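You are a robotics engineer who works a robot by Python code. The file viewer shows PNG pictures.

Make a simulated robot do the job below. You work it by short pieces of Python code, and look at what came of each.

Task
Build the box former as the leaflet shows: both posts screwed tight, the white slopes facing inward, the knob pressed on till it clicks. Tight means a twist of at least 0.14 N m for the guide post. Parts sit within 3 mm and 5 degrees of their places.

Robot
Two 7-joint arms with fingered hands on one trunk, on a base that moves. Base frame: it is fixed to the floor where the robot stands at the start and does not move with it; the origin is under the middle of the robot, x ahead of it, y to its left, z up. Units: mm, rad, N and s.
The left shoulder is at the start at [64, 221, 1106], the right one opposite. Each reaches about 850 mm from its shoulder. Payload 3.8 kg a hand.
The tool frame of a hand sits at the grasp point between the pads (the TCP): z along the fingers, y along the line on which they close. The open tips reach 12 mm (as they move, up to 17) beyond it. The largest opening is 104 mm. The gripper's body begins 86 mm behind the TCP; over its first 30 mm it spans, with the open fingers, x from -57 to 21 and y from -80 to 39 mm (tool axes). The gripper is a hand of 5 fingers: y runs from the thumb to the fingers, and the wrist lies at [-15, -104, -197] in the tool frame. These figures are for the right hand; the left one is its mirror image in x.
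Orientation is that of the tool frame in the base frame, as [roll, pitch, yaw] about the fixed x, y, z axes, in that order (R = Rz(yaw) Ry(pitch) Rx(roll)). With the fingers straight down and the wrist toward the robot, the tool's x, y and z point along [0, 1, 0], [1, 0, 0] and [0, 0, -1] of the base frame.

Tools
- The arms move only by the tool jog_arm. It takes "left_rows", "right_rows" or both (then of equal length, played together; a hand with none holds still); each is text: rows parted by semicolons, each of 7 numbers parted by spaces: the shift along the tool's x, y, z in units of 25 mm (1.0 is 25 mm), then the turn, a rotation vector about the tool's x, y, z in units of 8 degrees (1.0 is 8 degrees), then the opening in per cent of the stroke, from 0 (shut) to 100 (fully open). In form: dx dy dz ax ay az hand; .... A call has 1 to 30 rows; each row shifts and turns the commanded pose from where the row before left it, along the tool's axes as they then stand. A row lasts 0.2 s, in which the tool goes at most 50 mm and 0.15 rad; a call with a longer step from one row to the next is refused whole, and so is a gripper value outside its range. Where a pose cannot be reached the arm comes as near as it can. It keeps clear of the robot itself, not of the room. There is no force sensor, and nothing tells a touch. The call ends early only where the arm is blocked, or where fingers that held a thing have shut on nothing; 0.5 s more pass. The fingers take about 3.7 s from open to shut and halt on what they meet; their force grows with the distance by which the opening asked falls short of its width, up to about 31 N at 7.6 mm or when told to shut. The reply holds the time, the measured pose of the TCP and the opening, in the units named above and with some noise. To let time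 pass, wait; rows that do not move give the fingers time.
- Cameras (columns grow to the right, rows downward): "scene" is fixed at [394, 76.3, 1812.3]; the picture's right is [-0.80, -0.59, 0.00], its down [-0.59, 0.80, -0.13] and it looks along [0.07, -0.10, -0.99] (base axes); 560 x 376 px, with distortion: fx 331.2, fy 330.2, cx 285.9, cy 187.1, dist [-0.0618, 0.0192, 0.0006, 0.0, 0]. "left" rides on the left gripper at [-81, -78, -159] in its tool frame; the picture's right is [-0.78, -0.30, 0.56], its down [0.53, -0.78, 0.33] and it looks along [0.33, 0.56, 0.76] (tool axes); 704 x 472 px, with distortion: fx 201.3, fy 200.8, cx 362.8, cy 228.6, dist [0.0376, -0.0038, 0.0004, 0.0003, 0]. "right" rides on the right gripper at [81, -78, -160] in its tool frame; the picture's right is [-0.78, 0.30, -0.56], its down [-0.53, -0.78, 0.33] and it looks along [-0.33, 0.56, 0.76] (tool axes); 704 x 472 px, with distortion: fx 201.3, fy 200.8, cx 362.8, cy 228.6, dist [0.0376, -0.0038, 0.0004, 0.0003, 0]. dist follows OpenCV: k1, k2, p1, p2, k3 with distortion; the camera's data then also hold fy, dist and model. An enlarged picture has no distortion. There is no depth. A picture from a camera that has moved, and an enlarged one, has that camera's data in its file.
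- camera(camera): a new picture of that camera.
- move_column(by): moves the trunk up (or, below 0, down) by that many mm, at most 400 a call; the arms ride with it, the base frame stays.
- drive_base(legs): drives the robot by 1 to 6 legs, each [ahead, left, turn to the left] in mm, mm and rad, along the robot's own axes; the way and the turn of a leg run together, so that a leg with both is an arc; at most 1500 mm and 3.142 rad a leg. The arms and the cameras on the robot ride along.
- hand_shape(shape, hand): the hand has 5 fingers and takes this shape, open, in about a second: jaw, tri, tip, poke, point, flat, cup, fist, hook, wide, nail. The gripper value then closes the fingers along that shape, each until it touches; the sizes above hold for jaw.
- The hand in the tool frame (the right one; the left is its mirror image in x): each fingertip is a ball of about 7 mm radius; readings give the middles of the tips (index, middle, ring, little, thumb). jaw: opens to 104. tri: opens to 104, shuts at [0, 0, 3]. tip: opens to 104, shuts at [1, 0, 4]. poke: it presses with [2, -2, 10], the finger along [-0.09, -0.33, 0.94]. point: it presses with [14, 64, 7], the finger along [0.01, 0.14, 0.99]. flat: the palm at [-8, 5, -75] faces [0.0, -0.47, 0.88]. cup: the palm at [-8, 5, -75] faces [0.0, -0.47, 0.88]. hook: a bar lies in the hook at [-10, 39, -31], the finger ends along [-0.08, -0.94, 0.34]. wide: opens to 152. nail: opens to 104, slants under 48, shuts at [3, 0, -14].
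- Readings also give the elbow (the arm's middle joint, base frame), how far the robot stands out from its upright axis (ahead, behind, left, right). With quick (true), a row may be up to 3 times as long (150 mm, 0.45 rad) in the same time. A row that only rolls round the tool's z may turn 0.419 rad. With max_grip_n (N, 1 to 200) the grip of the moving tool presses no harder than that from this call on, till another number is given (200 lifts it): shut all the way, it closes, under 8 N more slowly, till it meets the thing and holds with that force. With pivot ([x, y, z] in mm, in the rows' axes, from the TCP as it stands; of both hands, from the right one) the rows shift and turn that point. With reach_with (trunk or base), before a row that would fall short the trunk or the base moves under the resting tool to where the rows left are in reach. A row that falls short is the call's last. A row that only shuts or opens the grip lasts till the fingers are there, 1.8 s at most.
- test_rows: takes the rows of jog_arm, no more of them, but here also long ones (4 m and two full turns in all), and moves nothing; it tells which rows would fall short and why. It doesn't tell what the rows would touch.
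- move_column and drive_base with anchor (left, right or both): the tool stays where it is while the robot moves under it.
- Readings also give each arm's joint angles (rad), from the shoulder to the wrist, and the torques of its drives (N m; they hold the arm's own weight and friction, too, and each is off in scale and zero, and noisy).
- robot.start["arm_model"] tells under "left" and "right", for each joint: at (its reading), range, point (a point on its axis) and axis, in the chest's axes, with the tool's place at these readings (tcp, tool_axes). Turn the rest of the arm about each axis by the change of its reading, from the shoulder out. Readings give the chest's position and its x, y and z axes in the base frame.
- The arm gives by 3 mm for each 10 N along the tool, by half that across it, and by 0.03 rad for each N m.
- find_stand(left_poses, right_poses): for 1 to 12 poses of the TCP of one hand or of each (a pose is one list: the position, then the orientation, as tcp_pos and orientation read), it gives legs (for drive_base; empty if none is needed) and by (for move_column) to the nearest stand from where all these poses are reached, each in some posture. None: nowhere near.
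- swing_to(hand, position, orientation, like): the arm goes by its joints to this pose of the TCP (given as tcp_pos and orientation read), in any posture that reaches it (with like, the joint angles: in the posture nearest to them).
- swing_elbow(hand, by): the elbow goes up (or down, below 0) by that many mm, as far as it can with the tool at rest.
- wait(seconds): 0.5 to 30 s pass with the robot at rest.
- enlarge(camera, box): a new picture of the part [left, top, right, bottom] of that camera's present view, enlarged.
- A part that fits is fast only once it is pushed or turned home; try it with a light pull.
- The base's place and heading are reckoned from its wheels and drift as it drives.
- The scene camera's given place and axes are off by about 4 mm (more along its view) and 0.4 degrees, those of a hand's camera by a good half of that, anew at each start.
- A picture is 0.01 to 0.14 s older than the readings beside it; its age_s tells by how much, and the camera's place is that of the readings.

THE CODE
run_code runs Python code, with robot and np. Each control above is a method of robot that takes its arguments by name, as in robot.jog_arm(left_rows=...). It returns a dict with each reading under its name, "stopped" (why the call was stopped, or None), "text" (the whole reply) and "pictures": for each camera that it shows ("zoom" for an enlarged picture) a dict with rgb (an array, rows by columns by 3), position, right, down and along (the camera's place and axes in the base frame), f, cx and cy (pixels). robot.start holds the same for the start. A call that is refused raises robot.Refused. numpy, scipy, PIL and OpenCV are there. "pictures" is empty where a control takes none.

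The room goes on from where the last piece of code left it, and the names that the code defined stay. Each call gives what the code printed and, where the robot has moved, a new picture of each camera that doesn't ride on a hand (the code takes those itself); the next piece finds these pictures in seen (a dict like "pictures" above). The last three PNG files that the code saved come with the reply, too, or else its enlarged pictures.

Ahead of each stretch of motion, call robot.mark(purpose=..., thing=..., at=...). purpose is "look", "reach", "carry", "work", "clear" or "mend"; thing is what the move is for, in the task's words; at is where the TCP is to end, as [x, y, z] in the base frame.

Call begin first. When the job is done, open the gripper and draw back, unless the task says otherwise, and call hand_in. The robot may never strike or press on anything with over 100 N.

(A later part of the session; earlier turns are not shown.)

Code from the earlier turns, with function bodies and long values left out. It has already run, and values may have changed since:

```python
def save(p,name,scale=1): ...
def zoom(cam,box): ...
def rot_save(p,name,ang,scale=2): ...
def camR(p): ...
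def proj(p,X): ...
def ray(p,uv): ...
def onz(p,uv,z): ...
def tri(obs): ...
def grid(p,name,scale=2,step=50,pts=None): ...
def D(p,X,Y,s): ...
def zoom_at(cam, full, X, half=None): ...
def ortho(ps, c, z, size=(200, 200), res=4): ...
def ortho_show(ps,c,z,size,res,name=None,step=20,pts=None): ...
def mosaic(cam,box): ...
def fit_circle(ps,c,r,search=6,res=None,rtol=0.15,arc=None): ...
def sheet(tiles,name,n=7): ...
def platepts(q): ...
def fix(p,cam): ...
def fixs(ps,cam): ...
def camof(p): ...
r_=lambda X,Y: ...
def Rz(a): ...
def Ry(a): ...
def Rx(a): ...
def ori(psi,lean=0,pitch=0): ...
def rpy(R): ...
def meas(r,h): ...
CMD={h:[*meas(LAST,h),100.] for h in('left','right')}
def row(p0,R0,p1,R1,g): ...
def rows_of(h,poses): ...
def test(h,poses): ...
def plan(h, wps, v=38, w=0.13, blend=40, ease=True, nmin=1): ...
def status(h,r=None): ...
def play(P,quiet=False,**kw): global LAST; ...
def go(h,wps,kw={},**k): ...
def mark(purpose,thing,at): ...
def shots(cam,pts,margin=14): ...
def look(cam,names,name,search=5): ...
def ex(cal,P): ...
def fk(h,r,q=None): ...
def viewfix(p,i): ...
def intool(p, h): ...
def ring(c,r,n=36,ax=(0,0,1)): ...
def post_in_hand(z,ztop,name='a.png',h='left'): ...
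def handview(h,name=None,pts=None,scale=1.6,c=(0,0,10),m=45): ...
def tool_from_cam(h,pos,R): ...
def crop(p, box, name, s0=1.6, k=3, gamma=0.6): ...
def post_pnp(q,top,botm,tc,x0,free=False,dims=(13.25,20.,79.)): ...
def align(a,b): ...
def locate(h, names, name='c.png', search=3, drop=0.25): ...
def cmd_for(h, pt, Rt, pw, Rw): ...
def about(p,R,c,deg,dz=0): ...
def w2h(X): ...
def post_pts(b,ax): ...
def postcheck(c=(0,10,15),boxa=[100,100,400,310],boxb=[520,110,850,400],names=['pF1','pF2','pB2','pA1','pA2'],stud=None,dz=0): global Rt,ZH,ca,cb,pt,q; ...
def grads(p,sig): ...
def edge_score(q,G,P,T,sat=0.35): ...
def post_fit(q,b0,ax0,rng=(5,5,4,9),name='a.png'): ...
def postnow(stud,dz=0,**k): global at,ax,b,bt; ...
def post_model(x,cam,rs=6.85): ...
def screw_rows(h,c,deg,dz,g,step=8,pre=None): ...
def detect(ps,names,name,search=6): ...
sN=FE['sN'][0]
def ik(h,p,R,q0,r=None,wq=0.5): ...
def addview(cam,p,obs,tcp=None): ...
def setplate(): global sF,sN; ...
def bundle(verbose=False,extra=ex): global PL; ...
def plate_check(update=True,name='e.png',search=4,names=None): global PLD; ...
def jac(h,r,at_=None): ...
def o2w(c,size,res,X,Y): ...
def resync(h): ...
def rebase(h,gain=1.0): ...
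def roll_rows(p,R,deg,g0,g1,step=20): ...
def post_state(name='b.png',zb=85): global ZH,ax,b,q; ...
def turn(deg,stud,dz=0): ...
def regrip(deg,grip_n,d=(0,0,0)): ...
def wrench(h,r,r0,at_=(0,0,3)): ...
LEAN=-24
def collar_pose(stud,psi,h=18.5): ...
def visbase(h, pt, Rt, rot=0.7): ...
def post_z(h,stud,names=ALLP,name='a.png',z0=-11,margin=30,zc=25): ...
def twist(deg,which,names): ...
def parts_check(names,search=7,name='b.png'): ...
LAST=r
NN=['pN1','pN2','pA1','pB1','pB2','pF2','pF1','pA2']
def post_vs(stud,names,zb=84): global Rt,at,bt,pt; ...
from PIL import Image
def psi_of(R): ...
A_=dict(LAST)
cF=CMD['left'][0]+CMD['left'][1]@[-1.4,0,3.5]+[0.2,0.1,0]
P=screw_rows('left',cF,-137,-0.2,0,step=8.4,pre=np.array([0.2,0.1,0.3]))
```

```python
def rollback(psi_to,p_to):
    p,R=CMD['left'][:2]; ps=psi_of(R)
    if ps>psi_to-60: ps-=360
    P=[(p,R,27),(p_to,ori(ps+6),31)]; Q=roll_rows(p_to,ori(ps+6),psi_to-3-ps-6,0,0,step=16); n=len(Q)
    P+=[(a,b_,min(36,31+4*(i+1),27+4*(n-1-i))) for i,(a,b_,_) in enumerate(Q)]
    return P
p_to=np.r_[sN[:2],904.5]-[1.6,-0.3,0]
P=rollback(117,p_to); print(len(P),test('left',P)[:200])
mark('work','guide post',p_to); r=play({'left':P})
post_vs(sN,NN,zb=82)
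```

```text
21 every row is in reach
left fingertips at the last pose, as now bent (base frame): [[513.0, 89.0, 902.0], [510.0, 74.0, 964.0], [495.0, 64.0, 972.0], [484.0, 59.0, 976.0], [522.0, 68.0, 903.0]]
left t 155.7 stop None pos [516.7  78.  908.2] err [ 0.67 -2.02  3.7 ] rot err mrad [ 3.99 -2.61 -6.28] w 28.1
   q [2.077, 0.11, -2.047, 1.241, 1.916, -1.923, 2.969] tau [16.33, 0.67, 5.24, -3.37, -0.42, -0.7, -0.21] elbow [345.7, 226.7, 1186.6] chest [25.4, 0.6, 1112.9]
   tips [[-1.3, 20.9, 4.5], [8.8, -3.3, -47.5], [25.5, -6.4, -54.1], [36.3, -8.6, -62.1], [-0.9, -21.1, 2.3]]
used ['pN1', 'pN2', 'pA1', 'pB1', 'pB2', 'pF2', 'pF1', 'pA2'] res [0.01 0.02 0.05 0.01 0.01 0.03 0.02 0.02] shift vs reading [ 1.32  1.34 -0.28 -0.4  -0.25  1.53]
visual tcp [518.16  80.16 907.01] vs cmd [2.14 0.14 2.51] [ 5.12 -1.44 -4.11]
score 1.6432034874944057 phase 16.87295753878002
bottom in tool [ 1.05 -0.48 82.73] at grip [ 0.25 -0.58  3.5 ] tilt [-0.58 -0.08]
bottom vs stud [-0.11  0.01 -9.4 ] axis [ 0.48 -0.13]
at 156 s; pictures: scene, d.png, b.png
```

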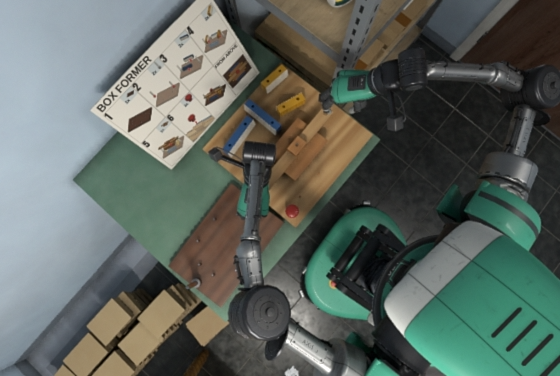

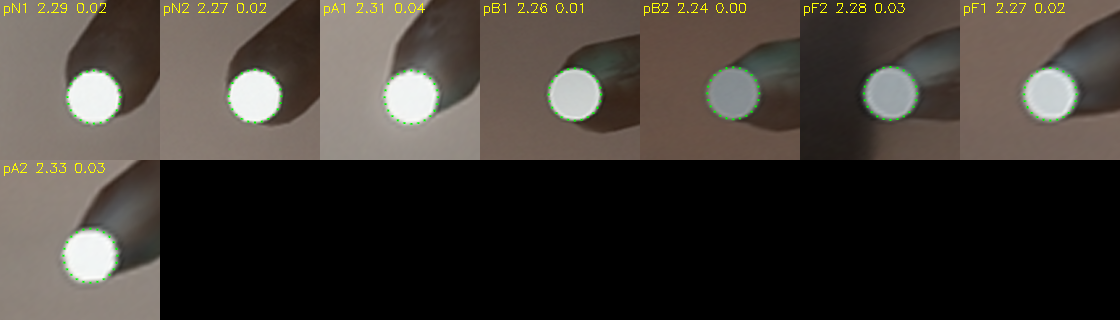

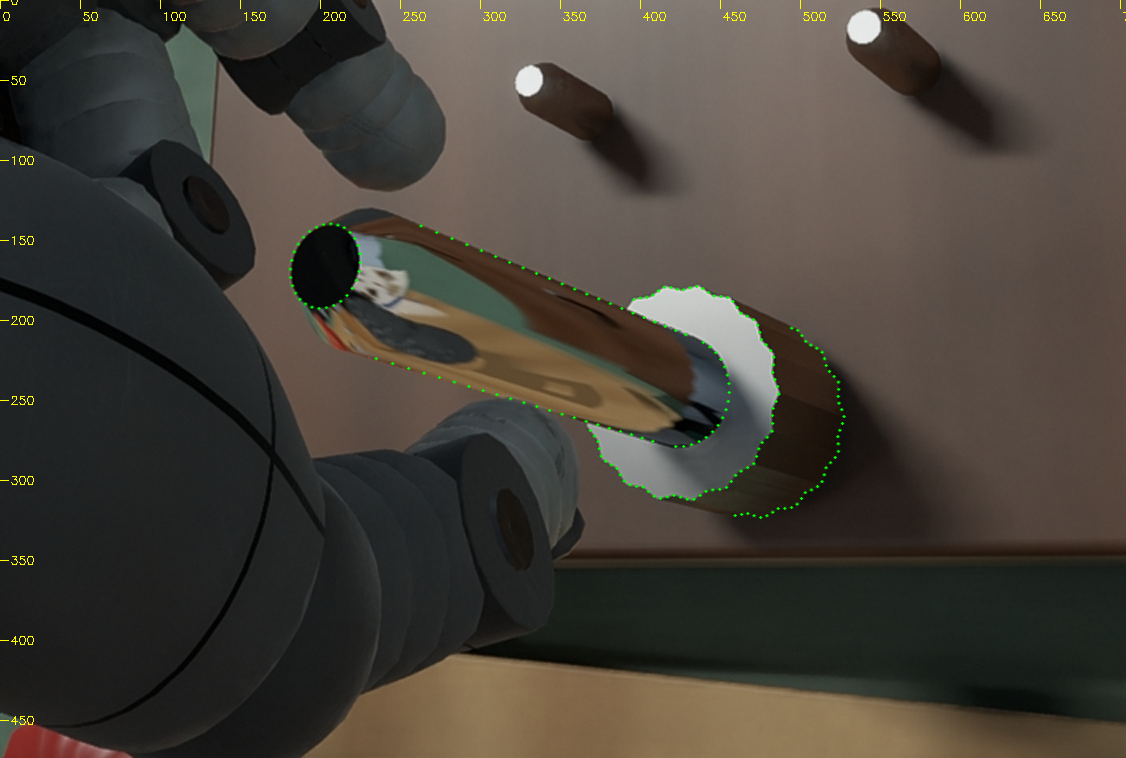

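```python
EP=[-170,-31,119]; EX=[2.1,0.0,2.0]; EY=[0.9,0.3,0.2]
def at_psi(ps,z,off=(-0.9,-0.4,0)):
    R=ori(ps); c=np.array([sN[0]-np.interp(ps,EP,EX),sN[1]-np.interp(ps,EP,EY),z]); return c-R@np.array(off),R
def stroke(ps0,ps1,z0,z1,close=True,step=8.4):
    P=[(*at_psi(ps0,z0),23),(*at_psi(ps0,z0),0)] if close else []
    n=int(np.ceil(abs(ps1-ps0)/step))+1; wt=np.ones(n); wt[0]=wt[-1]=0.5; u=np.cumsum(wt)/wt.sum()
    return P+[(*at_psi(ps0+(ps1-ps0)*t,z0+(z1-z0)*t),0) for t in u]
P=stroke(114,-100,904.3,902.9); print(len(P),P[0][0],CMD['left'][0],test('left',P)[:60])
mark('work','guide post',P[-1][0]); r=play({'left':P},max_grip_n=10)
plate_check(name='e.png',search=6); post_vs(sN,NN,zb=82); post_z('left',sN,NN,name=None or 'a.png',z0=-10,zc=40,margin=32)
```

```text
29 [514.71  79.51 904.3 ] [516.03  80.02 904.5 ] every row is in reach
left fingertips at the last pose, as n
left t 163.3 stop None pos [520.2  75.2 905.1] err [ 2.8  -3.37  2.2 ] rot err mrad [ -0.15 -10.12   3.54] w 10.4
   q [1.923, 0.716, -1.798, 1.539, 2.267, -1.105, -1.115] tau [14.45, 0.18, 6.13, -1.33, -0.14, -0.61, -0.17] elbow [299.5, 393.6, 1134.0] chest [24.9, -0.6, 1112.7]
   tips [[-1.1, 8.8, 4.7], [7.6, -1.6, -59.2], [25.5, -5.2, -65.2], [36.5, -6.1, -70.2], [-0.2, -13.2, 2.1]]
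plate moved [0.02 0.03] deg -0.01 ['pA1', 'pA2', 'pN1'] max res 0.08
used ['pN1', 'pN2', 'pA1', 'pB1'] res [0.01 0.01 0.01 0.01] shift vs reading [-0.55  1.64 -0.18  0.08  0.06  1.07]
visual tcp [518.46  78.52 905.58] vs cmd [ 1.06 -0.05  2.68] [-1.12 -9.71  1.01]
score 1.0945326951895498 phase 6.517478700005139
bottom in tool [-1.63 -0.83 82.37] at grip [-1.45 -1.34  3.5 ] tilt [ 0.13 -0.38]
bottom vs stud [  0.17  -0.23 -10.48] axis [-0.36  0.41]
used ['pN1', 'pN2', 'pA1', 'pB1'] res [0.01 0.01 0.01 0.01] shift vs reading [-0.55  1.64 -0.18  0.08  0.04  1.07]
visual tcp [518.46  78.52 905.58] vs cmd [ 1.06 -0.05  2.68] [-1.11 -9.72  1.01]
DEPTH on axis [ -0.03  -0.02 -10.13] tilt [-0.4   0.48] score 1.09 PHASE vs plate 13.0
at 163 s; pictures: scene, d.png, b.png, a.png
```

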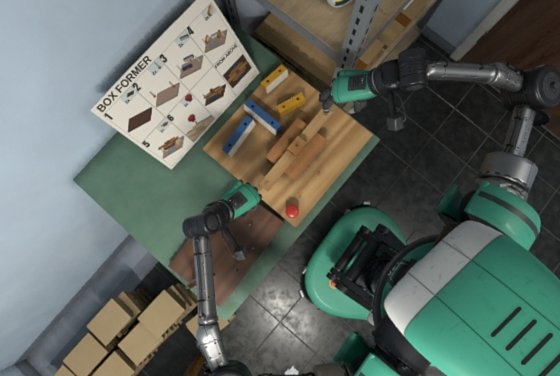

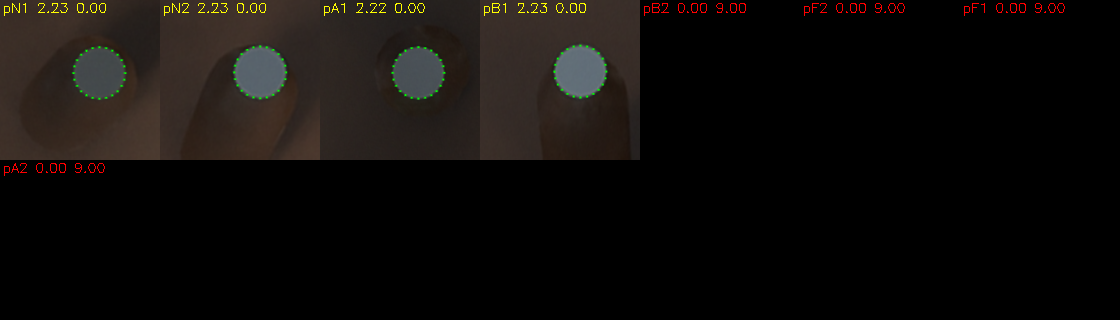

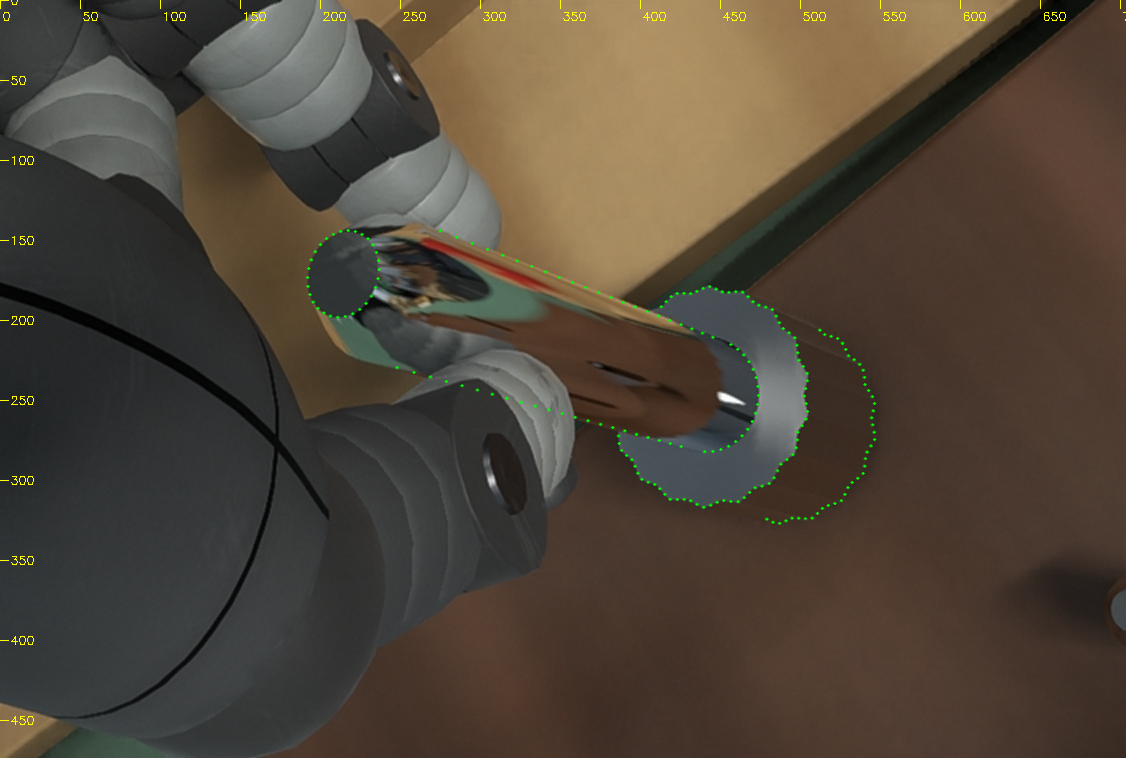

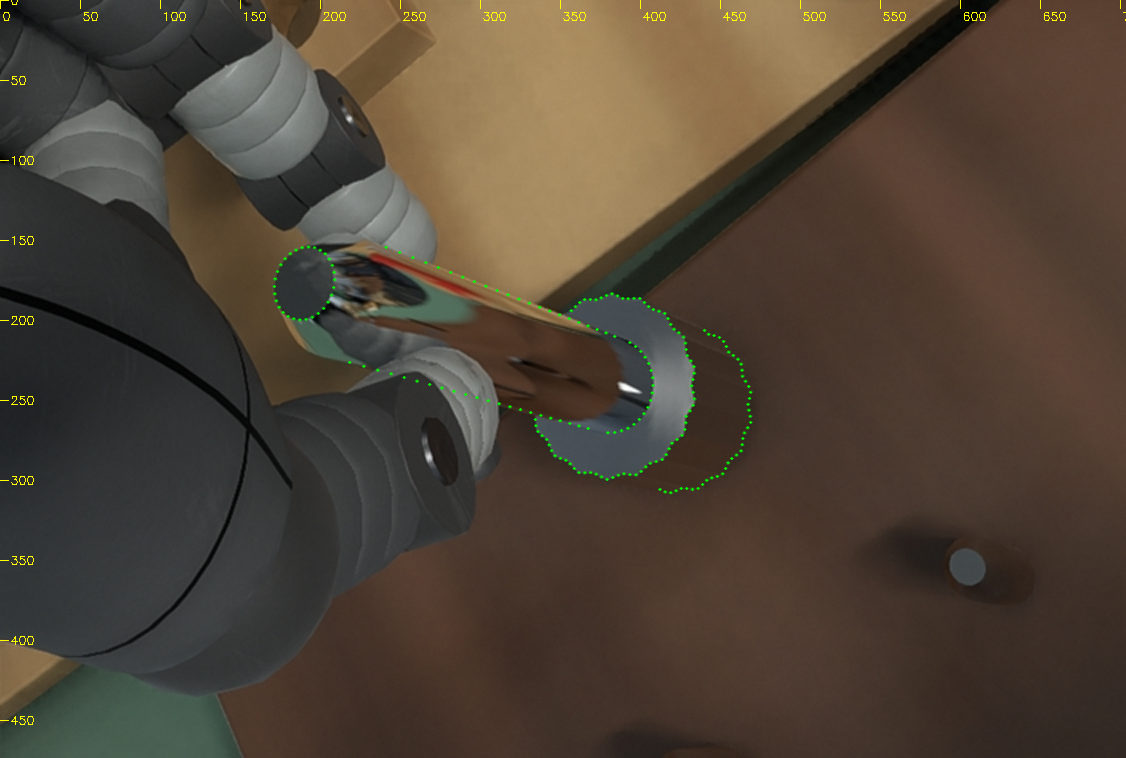

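```python
def stroke_back(ps0,ps1,z0,z1,psi_to,z2,close=False):
    P=stroke(ps0,ps1,z0,z1,close=close); keep=list(CMD['left']); CMD['left']=[P[-1][0],P[-1][1],0]
    P+=rollback(psi_to+3,at_psi(psi_to,z2)[0]+[0.3,0.1,0]); CMD['left']=keep; return P
P=stroke_back(-100,-168,902.9,902.6,115,903.4); print(len(P),test('left',P)[:60])
mark('work','guide post',P[-1][0]); r=play({'left':P})
plate_check(name='e.png',search=6); post_vs(sN,NN,zb=82); post_z('left',sN,NN,name='a.png',z0=-10,zc=40,margin=32)
```

```text
31 REFUSED the rows must be a list of 1 to 30 entries
left t 171.3 stop None pos [515.9  79.3 903.9] err [ 0.89 -0.33  0.5 ] rot err mrad [ 4.1  -0.29  0.26] w 29.5
   q [2.072, 0.11, -2.047, 1.234, 1.925, -1.925, 2.986] tau [16.32, 0.71, 5.15, -3.33, -0.34, -0.88, -0.15] elbow [347.8, 224.3, 1180.8] chest [26.3, -0.3, 1112.6]
   tips [[1.0, 20.1, 4.0], [8.9, -3.9, -47.0], [25.5, -7.2, -55.0], [35.6, -8.4, -62.1], [0.6, -20.9, 1.7]]
plate moved [-0.04 -0.01] deg -0.02 ['pF1', 'pF2', 'pB2', 'pB1', 'pA2', 'pN2'] max res 0.12
used ['pN1', 'pN2', 'pA1', 'pB1', 'pB2', 'pF2', 'pF1', 'pA2'] res [0.03 0.   0.05 0.03 0.01 0.01 0.02 0.01] shift vs reading [ 0.91  0.53  0.57  0.39 -0.89  0.3 ]
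visual tcp [517.54  79.76 903.87] vs cmd [2.53 0.14 0.47] [ 4.   -0.22 -1.1 ]
score 1.619744212233732 phase 10.358022895722296
bottom in tool [ 0.17 -0.22 80.38] at grip [-0.56 -0.54  3.5 ] tilt [-0.55 -0.24]
bottom vs stud [ -0.05   0.08 -10.19] axis [ 0.58 -0.22]
used ['pN1', 'pN2', 'pA1', 'pB1', 'pB2', 'pF2', 'pF1', 'pA2'] res [0.03 0.   0.05 0.03 0.01 0.01 0.02 0.01] shift vs reading [ 0.91  0.53  0.57  0.39 -0.89  0.3 ]
visual tcp [517.54  79.76 903.87] vs cmd [2.53 0.14 0.47] [ 4.   -0.23 -1.11]
DEPTH on axis [  0.01   0.04 -10.36] tilt [ 0.56 -0.21] score 1.64 PHASE vs plate 10.8
at 171 s; pictures: scene, d.png, b.png, a.png
```

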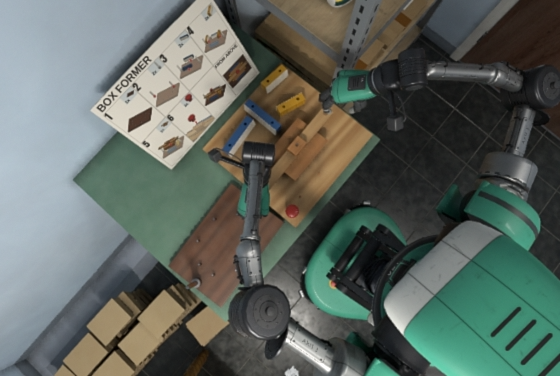

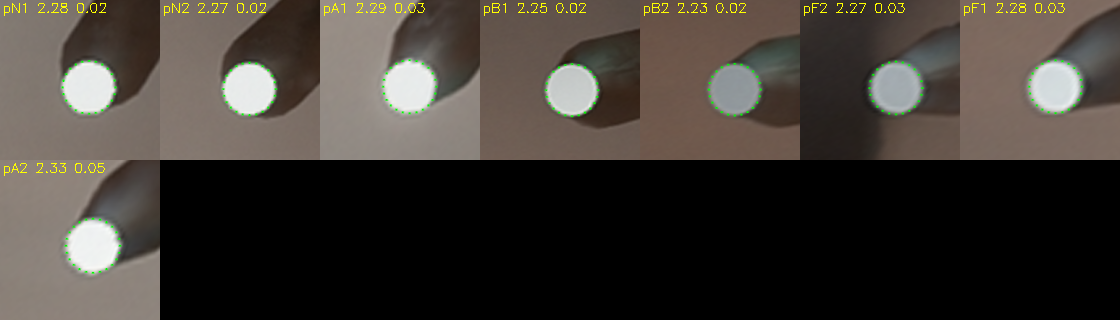

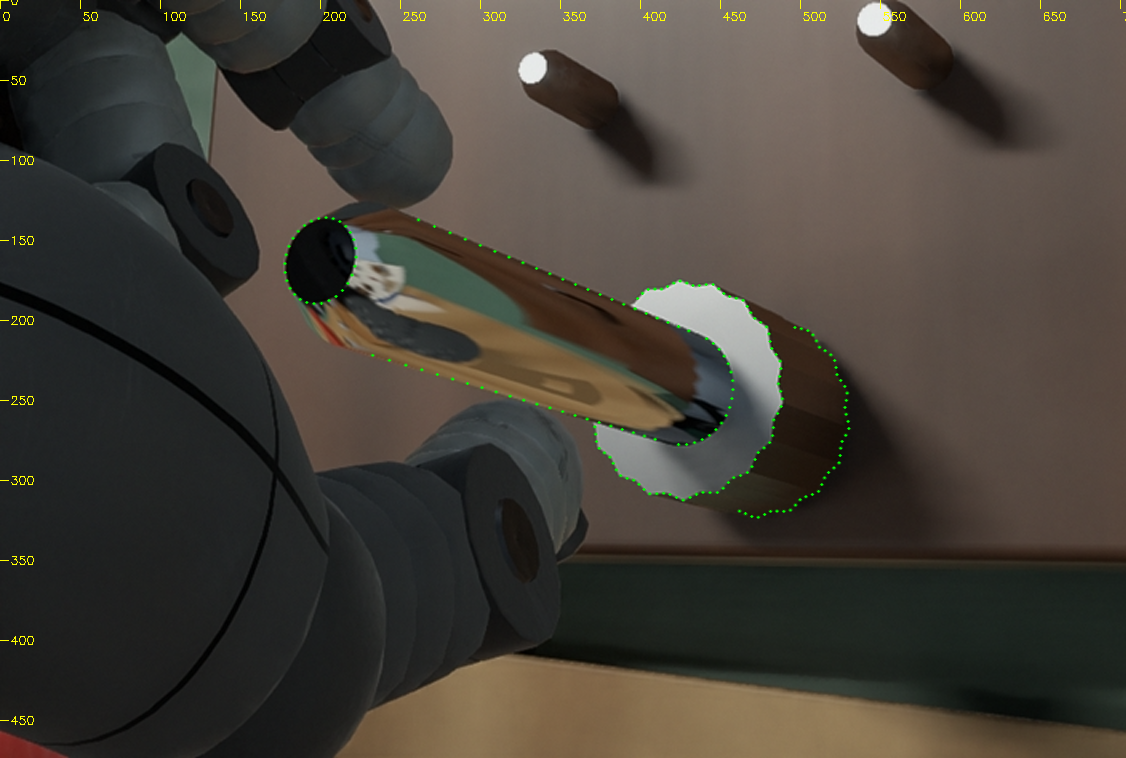

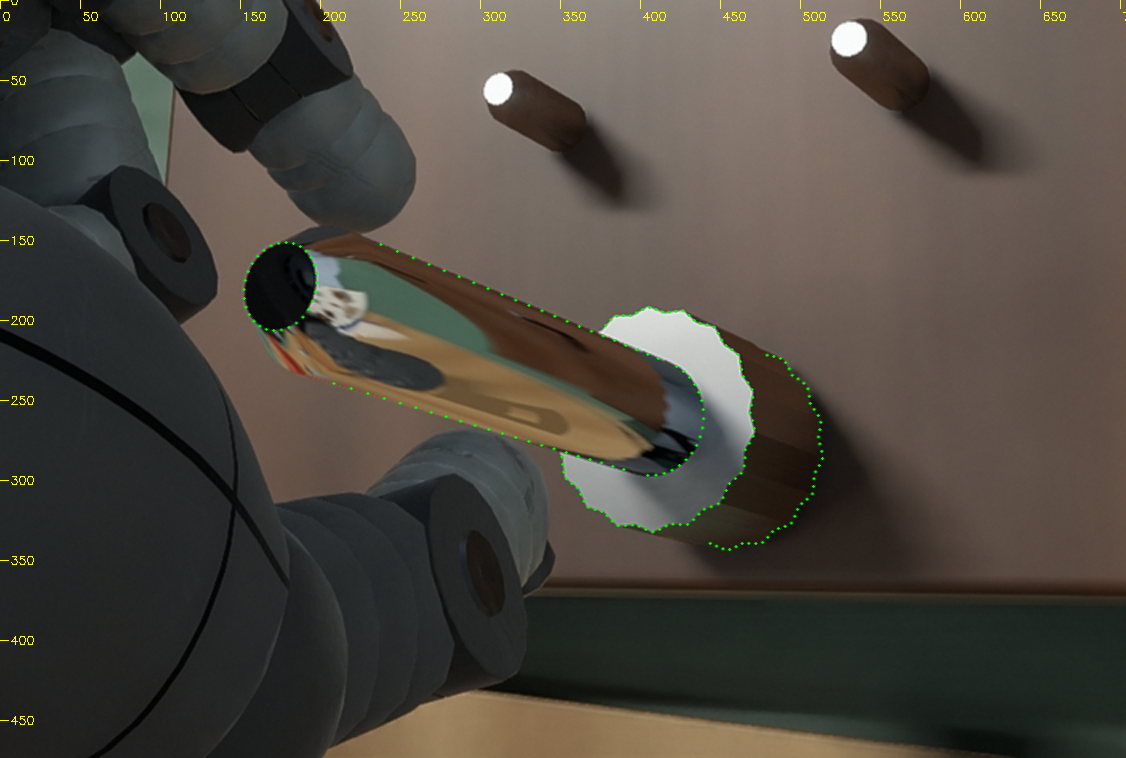

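```python
P=stroke_back(115,-168,903.2,901.4,115,903.0,close=True); print(len(P))
P[0]=(CMD['left'][0],P[0][1],P[0][2]); P[1]=(CMD['left'][0],P[1][1],0); P=P[1:]
mark('work','guide post',P[-1][0]); r=play({'left':P},max_grip_n=10)
plate_check(name='e.png',search=6); post_vs(sN,NN,zb=82); post_z('left',sN,NN,name='a.png',z0=-11,zc=40,margin=32)
```

```text
58
left t 185.7 stop None pos [515.7  77.6 902.8] err [ 0.79 -2.02 -0.2 ] rot err mrad [ 4.1  -0.29  3.26] w 30.4
   q [2.056, 0.113, -2.028, 1.232, 1.909, -1.936, 2.997] tau [16.12, 0.74, 5.6, -3.19, -0.41, -0.74, -0.24] elbow [348.8, 225.0, 1179.1] chest [26.3, -0.1, 1112.8]
   tips [[-0.6, 18.8, 3.3], [9.5, -4.1, -49.0], [25.0, -6.7, -55.3], [37.0, -8.1, -62.0], [0.6, -20.6, 1.5]]
plate moved [0. 0.] deg -0.00 ['pF1', 'pF2', 'pB2', 'pB1', 'pA2', 'pN2'] max res 0.13
used ['pN1', 'pN2', 'pA1', 'pB1', 'pB2', 'pF2', 'pF1', 'pA2'] res [0.02 0.02 0.04 0.02 0.02 0.03 0.01 0.04] shift vs reading [ 0.61  1.67  0.26 -0.12  0.38  0.32]
visual tcp [517.37  79.55 902.47] vs cmd [ 2.45 -0.07 -0.53] [ 4.53 -1.12  4.68]
score 1.6125462304515756 phase 16.06998372726835
bottom in tool [ 0.11 -0.03 80.17] at grip [-0.64 -0.24  3.5 ] tilt [-0.56 -0.16]
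bottom vs stud [ -0.17   0.1  -11.37] axis [ 0.51 -0.16]
used ['pN1', 'pN2', 'pA1', 'pB1', 'pB2', 'pF2', 'pF1', 'pA2'] res [0.02 0.02 0.04 0.02 0.01 0.03 0.01 0.04] shift vs reading [ 0.6   1.67  0.26 -0.12  0.38  0.31]
visual tcp [517.37  79.55 902.47] vs cmd [ 2.45 -0.07 -0.53] [ 4.54 -1.13  4.68]
DEPTH on axis [  0.     0.01 -11.32] tilt [ 0.51 -0.16] score 1.61 PHASE vs plate 16.8
at 186 s; pictures: scene, d.png, b.png, a.png
```

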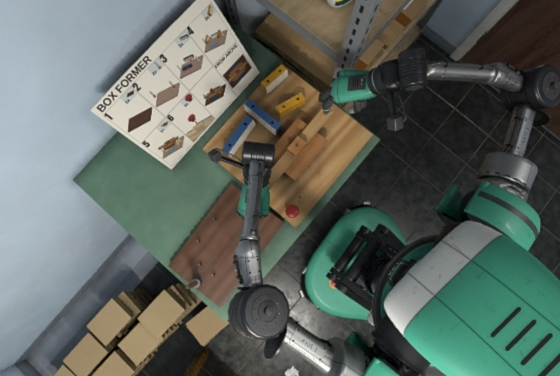

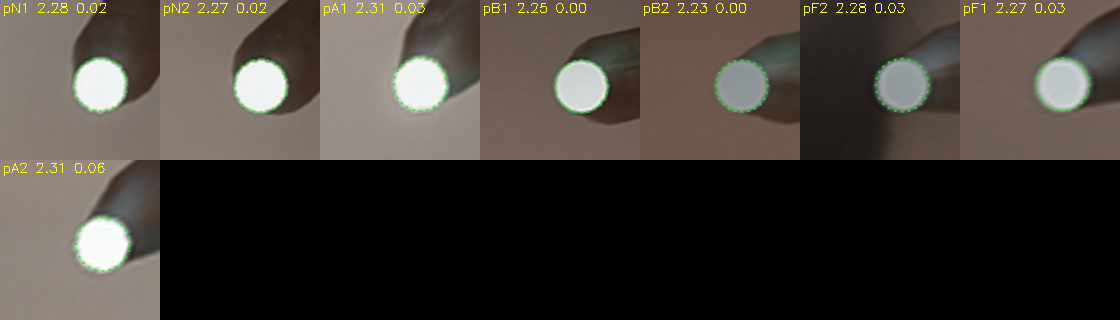

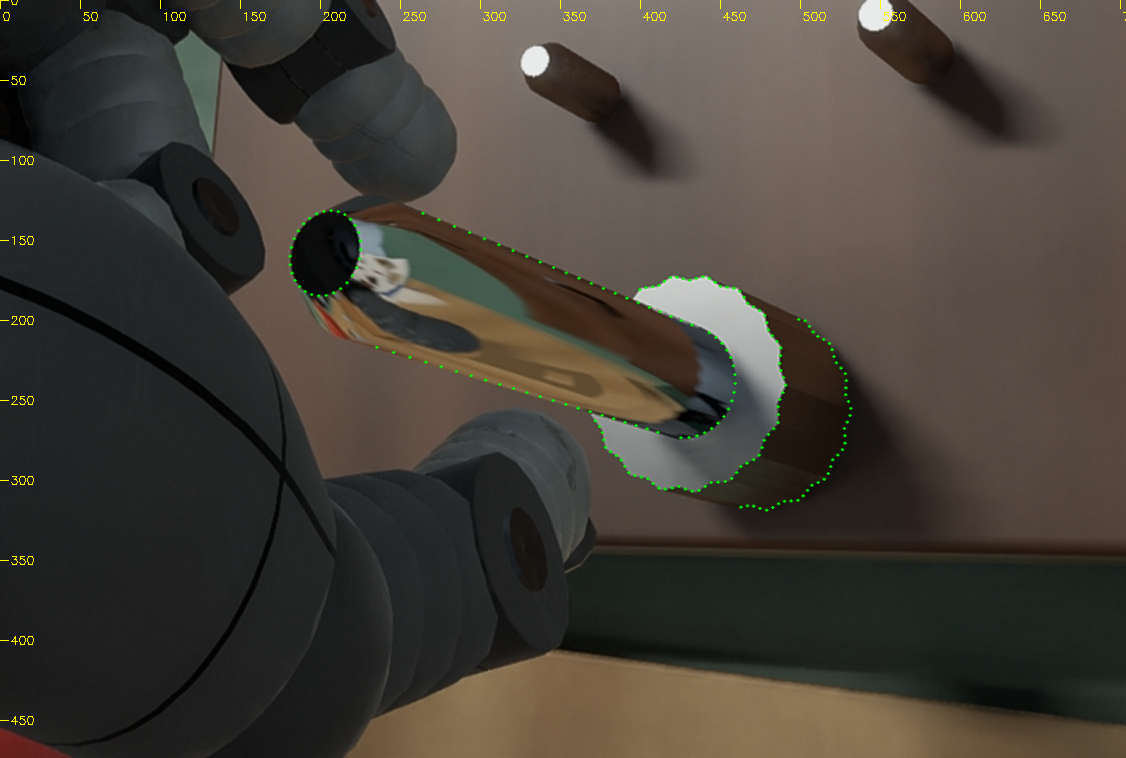

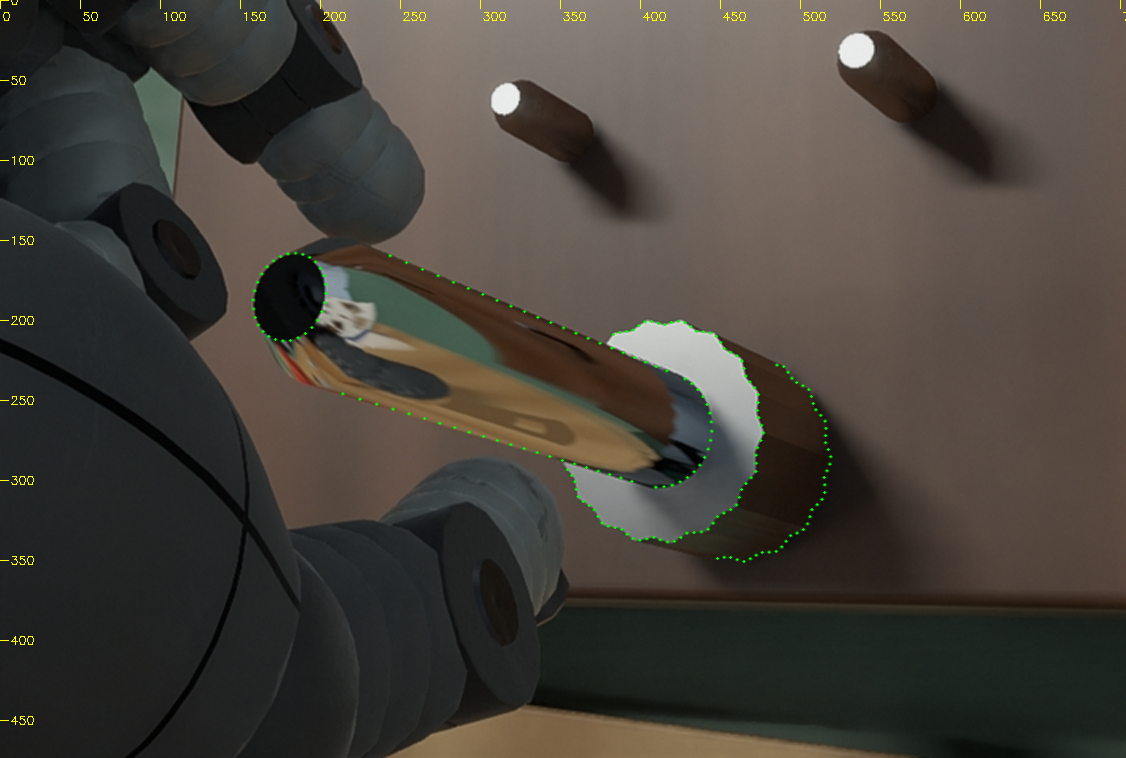

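```python
P=stroke(115,-108,903.0,901.2); P[1]=(CMD['left'][0],P[1][1],0); P=P[1:]; print(len(P))
mark('work','guide post',P[-1][0]); r=play({'left':P},max_grip_n=10)
plate_check(name='e.png',search=6); post_vs(sN,NN,zb=81); post_z('left',sN,NN,name='a.png',z0=-12,zc=40,margin=32)
```

```text
29
left t 192.8 stop None pos [516.6  77.  901.2] err [-0.51 -1.45  0.  ] rot err mrad [-4.06  2.37  0.16] w 9.6
   q [1.88, 0.67, -1.759, 1.459, 2.292, -1.215, -1.257] tau [16.1, -1.04, 7.2, -1.93, 0.22, 0.32, -0.15] elbow [308.7, 378.7, 1129.7] chest [26.0, -0.2, 1113.1]
   tips [[-1.4, 9.8, 3.9], [8.5, -1.8, -59.4], [24.7, -4.2, -65.1], [37.0, -5.4, -69.8], [0.4, -13.2, 3.6]]
plate moved [0.05 0.02] deg 0.03 ['pF1', 'pA1', 'pA2', 'pN1'] max res 0.06
used ['pN1', 'pN2', 'pA1', 'pB1'] res [0.01 0.02 0.   0.02] shift vs reading [ 0.03  1.59 -0.    0.15 -0.07 -0.86]
visual tcp [517.64  79.78 901.47] vs cmd [0.54 1.33 0.27] [-2.33  1.37 -0.52]
score 1.1105252880418879 phase 11.425754453981833
bottom in tool [ 0.23  0.02 80.26] at grip [-0.18 -0.22  3.5 ] tilt [-0.3  -0.18]
bottom vs stud [  0.09  -0.25 -12.47] axis [-0.16  0.4 ]
used ['pN1', 'pN2', 'pA1', 'pB1'] res [0.01 0.02 0.   0.02] shift vs reading [ 0.03  1.59 -0.01  0.16 -0.08 -0.86]
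visual tcp [517.64  79.78 901.47] vs cmd [0.54 1.33 0.27] [-2.32  1.36 -0.52]
DEPTH on axis [ -0.02  -0.01 -12.06] tilt [-0.2   0.43] score 1.12 PHASE vs plate 9.0
at 193 s; pictures: scene, d.png, b.png, a.png
```

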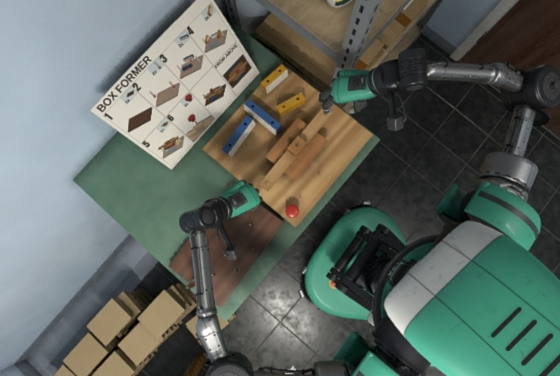

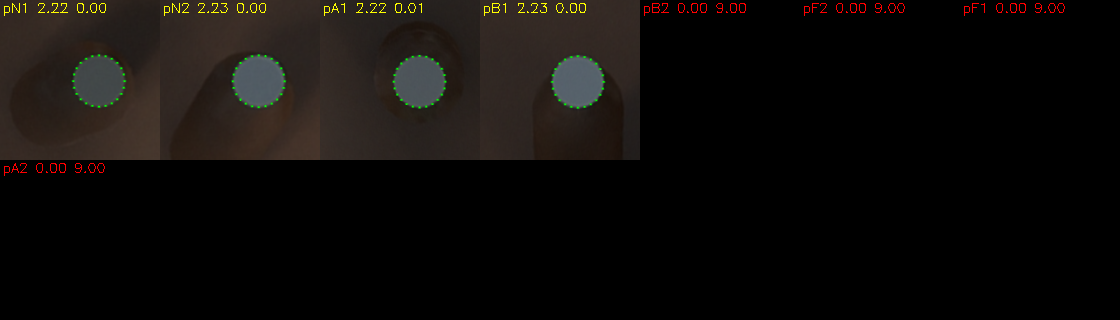

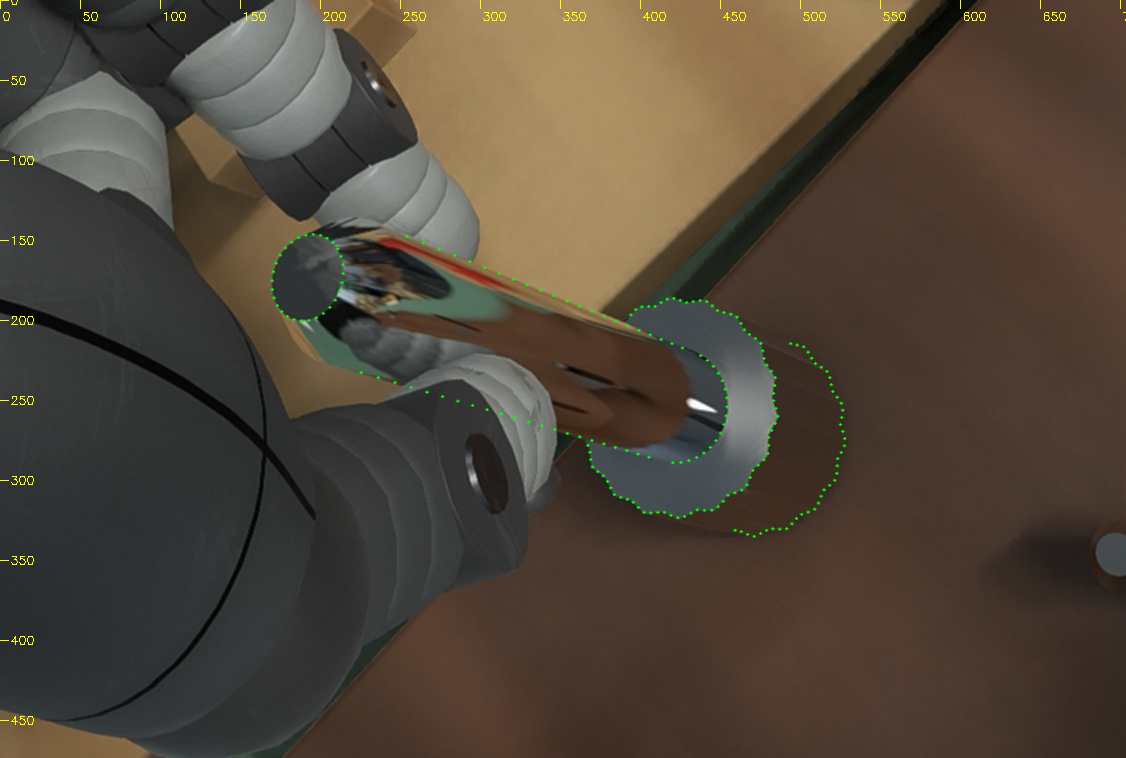

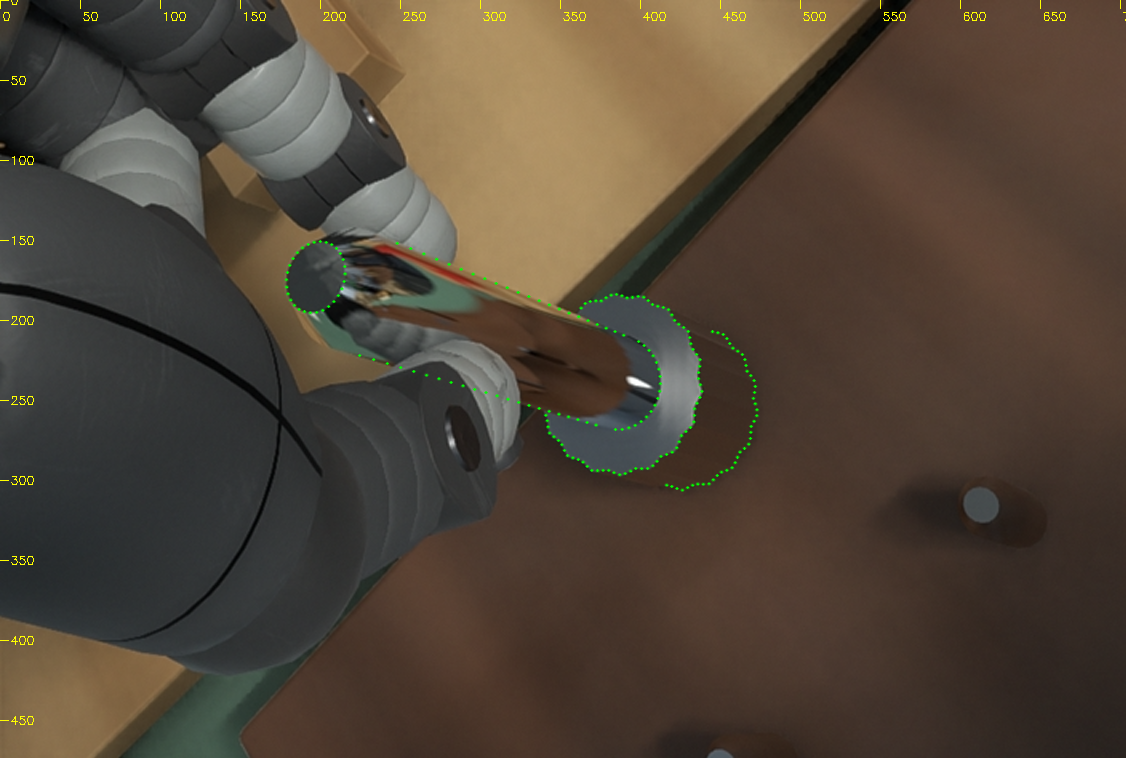

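```python
P=stroke(-108,-138,901.2,901.1,close=False)
mark('work','guide post',P[-1][0]); r=play({'left':P})
plate_check(name='e.png',search=6); post_vs(sN,NN,zb=81); post_z('left',sN,NN,name='a.png',z0=-12,zc=40,margin=32)
```

```text
left t 194.3 stop None pos [516.1  77.  900.8] err [-0.24 -1.06 -0.3 ] rot err mrad [ 1.07 -1.18 -0.24] w 9.5
   q [1.831, 0.469, -1.712, 1.189, 2.309, -1.585, -1.717] tau [15.27, -0.89, 6.01, -0.89, 0.46, 0.07, -0.27] elbow [337.1, 328.6, 1121.0] chest [25.0, -0.0, 1112.8]
   tips [[-1.4, 9.8, 3.9], [8.5, -1.8, -59.4], [24.7, -4.2, -65.1], [37.0, -5.4, -69.8], [0.3, -13.9, 2.1]]
plate moved [ 0.   -0.01] deg -0.01 ['pB1', 'pA1', 'pA2', 'pN1', 'pN2'] max res 0.05
used ['pN1', 'pN2', 'pA1', 'pB1', 'pA2'] res [0.03 0.04 0.02 0.03 0.04] shift vs reading [ 1.27  1.69 -0.93 -0.63 -0.44  0.71]
visual tcp [517.7   79.84 901.04] vs cmd [ 1.36  1.78 -0.06] [ 0.49 -0.8   0.6 ]
score 1.3155806025790184 phase 13.444362301500504
bottom in tool [ 0.17  0.4  79.9 ] at grip [-0.17 -0.14  3.5 ] tilt [-0.26 -0.41]
bottom vs stud [ -0.04  -0.26 -12.54] axis [0.09 0.44]
used ['pN1', 'pN2', 'pA1', 'pB1', 'pA2'] res [0.02 0.04 0.02 0.03 0.04] shift vs reading [ 1.27  1.69 -0.93 -0.62 -0.43  0.71]
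visual tcp [517.7   79.84 901.04] vs cmd [ 1.36  1.78 -0.06] [ 0.5  -0.79  0.6 ]
DEPTH on axis [ -0.01   0.   -12.26] tilt [0.07 0.43] score 1.30 PHASE vs plate 1.4
at 194 s; pictures: scene, d.png, b.png, a.png
```

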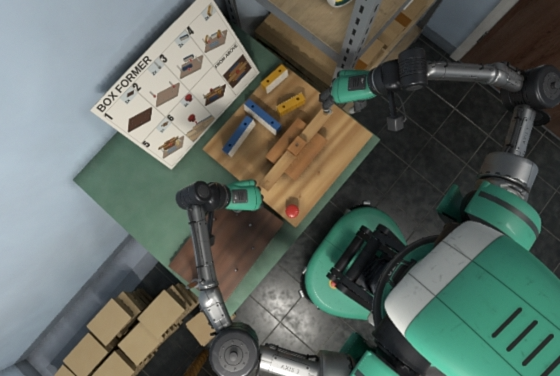

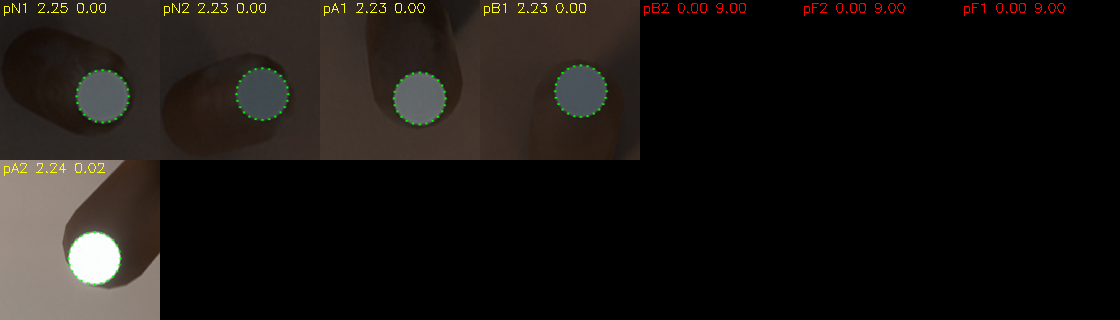

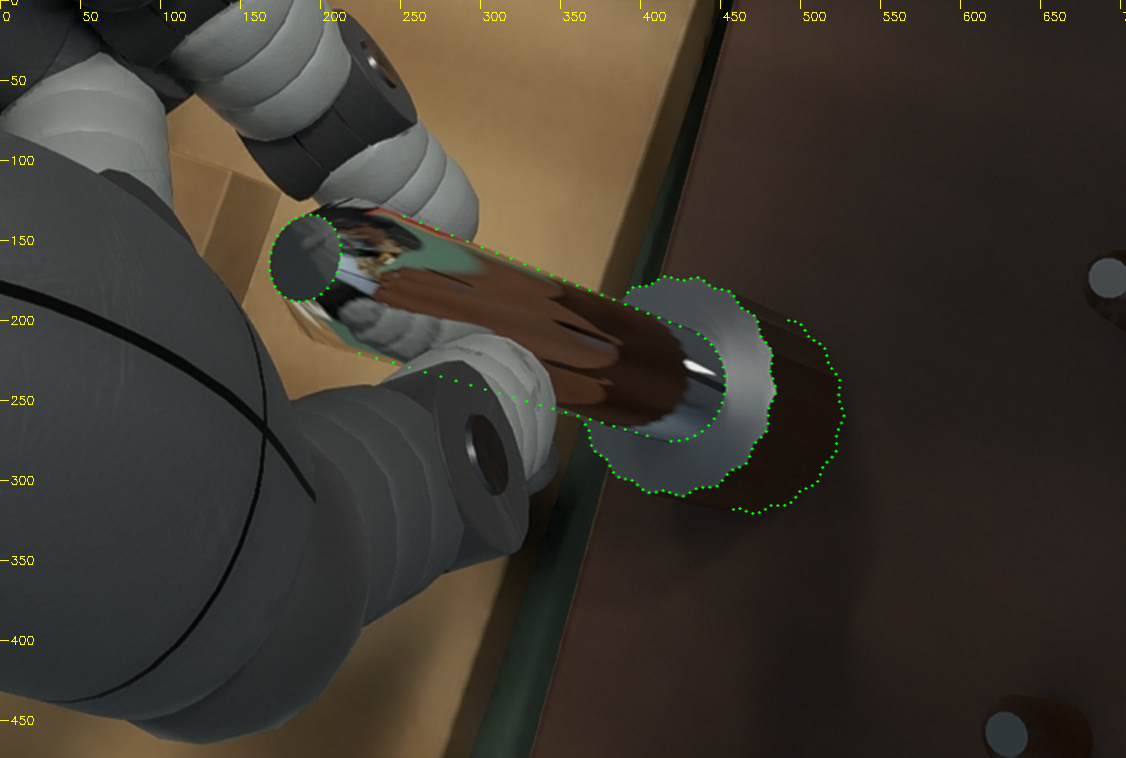

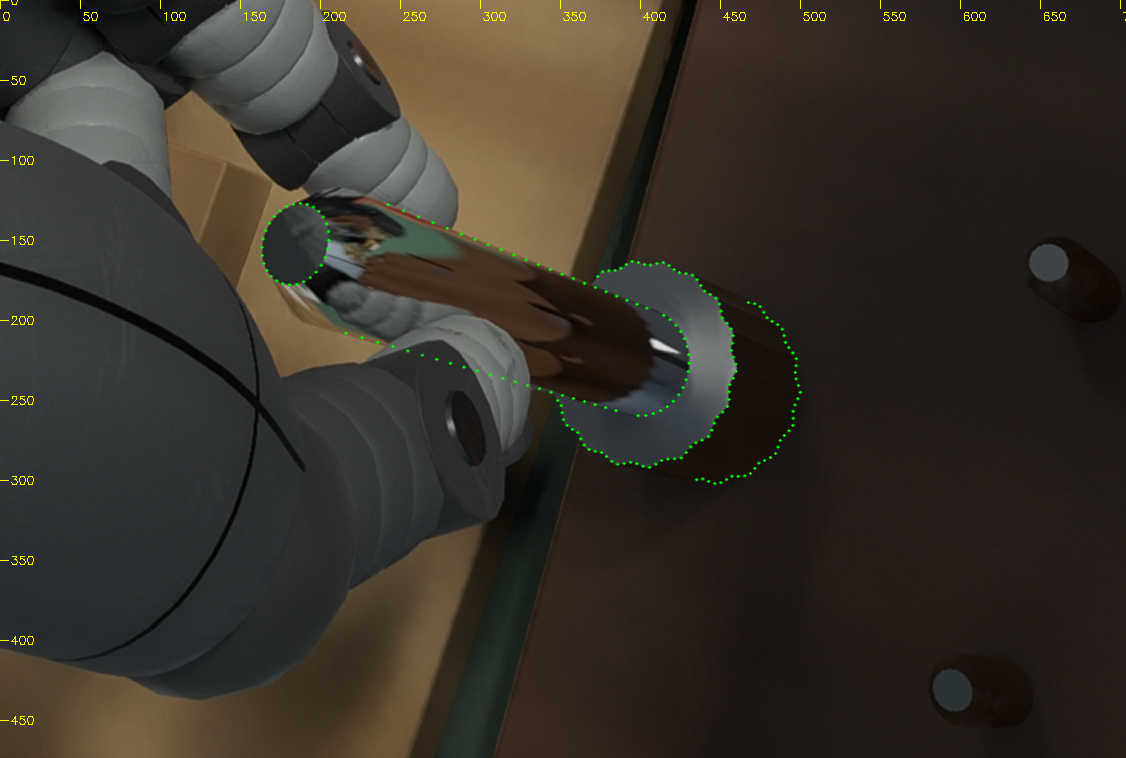

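```python
print(LEAN)
p,R=CMD['left'][:2]
for ps in (-75,-90):
    e,Rc=collar_pose(sN,ps)
    W=[(p+[0,0,25],R,40),(e+[0,0,112],Rc,40),(e,Rc,36)]+[(*collar_pose(sN,ps-d),0) for d in (15,30,45,60)]
    print(ps,test('left',W))
```

```text
-24
-75 every row is in reach
left fingertips at the last pose, as now bent (base frame): [[511.0, 73.0, 836.0], [543.0, 58.0, 890.0], [557.0, 46.0, 888.0], [567.0, 38.0, 888.0], [528.0, 88.0, 837.0]]
-90 every row is in reach
left fingertips at the last pose, as now bent (base frame): [[509.0, 75.0, 836.0], [537.0, 52.0, 889.0], [547.0, 37.0, 888.0], [555.0, 27.0, 888.0], [530.0, 85.0, 837.0]]
at 194 s; pictures: scene
```

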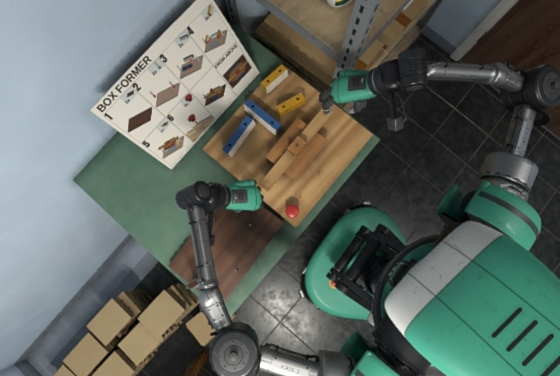

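```python
def shape(h,s):
    global LAST
    r=robot.hand_shape(shape=s,hand=h); CMD[h][2]=100; LAST=r; print('shape',r['stopped'],r[h+'_width'],r[h+'_fingertips'])
p,R=CMD['left'][:2]; e,Rc=collar_pose(sN,-85)
P=[(p,R,28)]; keep=list(CMD['left']); CMD['left'][2]=28
P+=plan('left',[(p+[0,0,38],R,45),(e+[0,0,114],Rc,60)],v=25,w=0.14,blend=14); CMD['left']=keep
print(len(P),test('left',P)[:60]); print([ (q[0].round(0).tolist(),round(np.degrees(np.arccos(-q[1][2,2])))) for q in P])
mark('reach','guide post',P[-1][0]); r=play({'left':P})
if not r['stopped']:
    shape('left','tri'); plate_check(name='e.png',search=6); pt,Rt=locate('left',NN,'d.png'); handview('left','b.png',c=(0,0,30),m=60)
```

```text
12 every row is in reach
left fingertips at the last pose, as n
[([516.0, 78.0, 901.0], 0), ([516.0, 78.0, 908.0], 0), ([516.0, 78.0, 925.0], 0), ([516.0, 78.0, 940.0], 1), ([517.0, 79.0, 942.0], 5), ([517.0, 79.0, 944.0], 8), ([518.0, 79.0, 946.0], 11), ([518.0, 80.0, 948.0], 15), ([518.0, 80.0, 950.0], 18), ([519.0, 80.0, 952.0], 21), ([519.0, 81.0, 953.0], 23), ([519.0, 81.0, 954.0], 24)]
left t 198.1 stop None pos [519.6  78.6 952.9] err [ 0.55 -2.07 -0.98] rot err mrad [ 6.52 -5.33 -0.93] w 61.5
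   q [1.943, 0.585, -1.794, 1.234, 2.494, -1.375, -0.82] tau [17.2, -0.87, 7.1, -1.4, 0.77, 0.44, -0.12] elbow [319.8, 357.9, 1145.0] chest [25.2, 0.2, 1112.4]
   tips [[0.1, 38.4, 3.1], [9.3, -3.9, -46.6], [25.1, -6.6, -55.4], [38.0, -9.2, -62.4], [-0.6, -39.1, 3.0]]
shape None 96.6 [[-8.6, 58.8, 2.6], [9.4, 56.3, 4.9], [25.1, -6.6, -55.4], [38.0, -9.2, -62.4], [0.3, -58.8, 2.0]]
plate moved [-0.04 -0.  ] deg 0.01 ['pF1', 'pF2', 'pB2', 'pB1', 'pA1', 'pA2', 'pN1', 'pN2'] max res 0.12
used ['pN1', 'pA1', 'pB1'] res [0.01 0.01 0.01] shift vs reading [ 0.36  2.56  0.1   0.22 -0.03  0.82]
visual tcp [519.75  81.54 953.07] vs cmd [ 0.7   0.87 -0.81] [ 5.15 -5.45 -3.37]
at 199 s; pictures: scene, e.png, d.png, b.png
```

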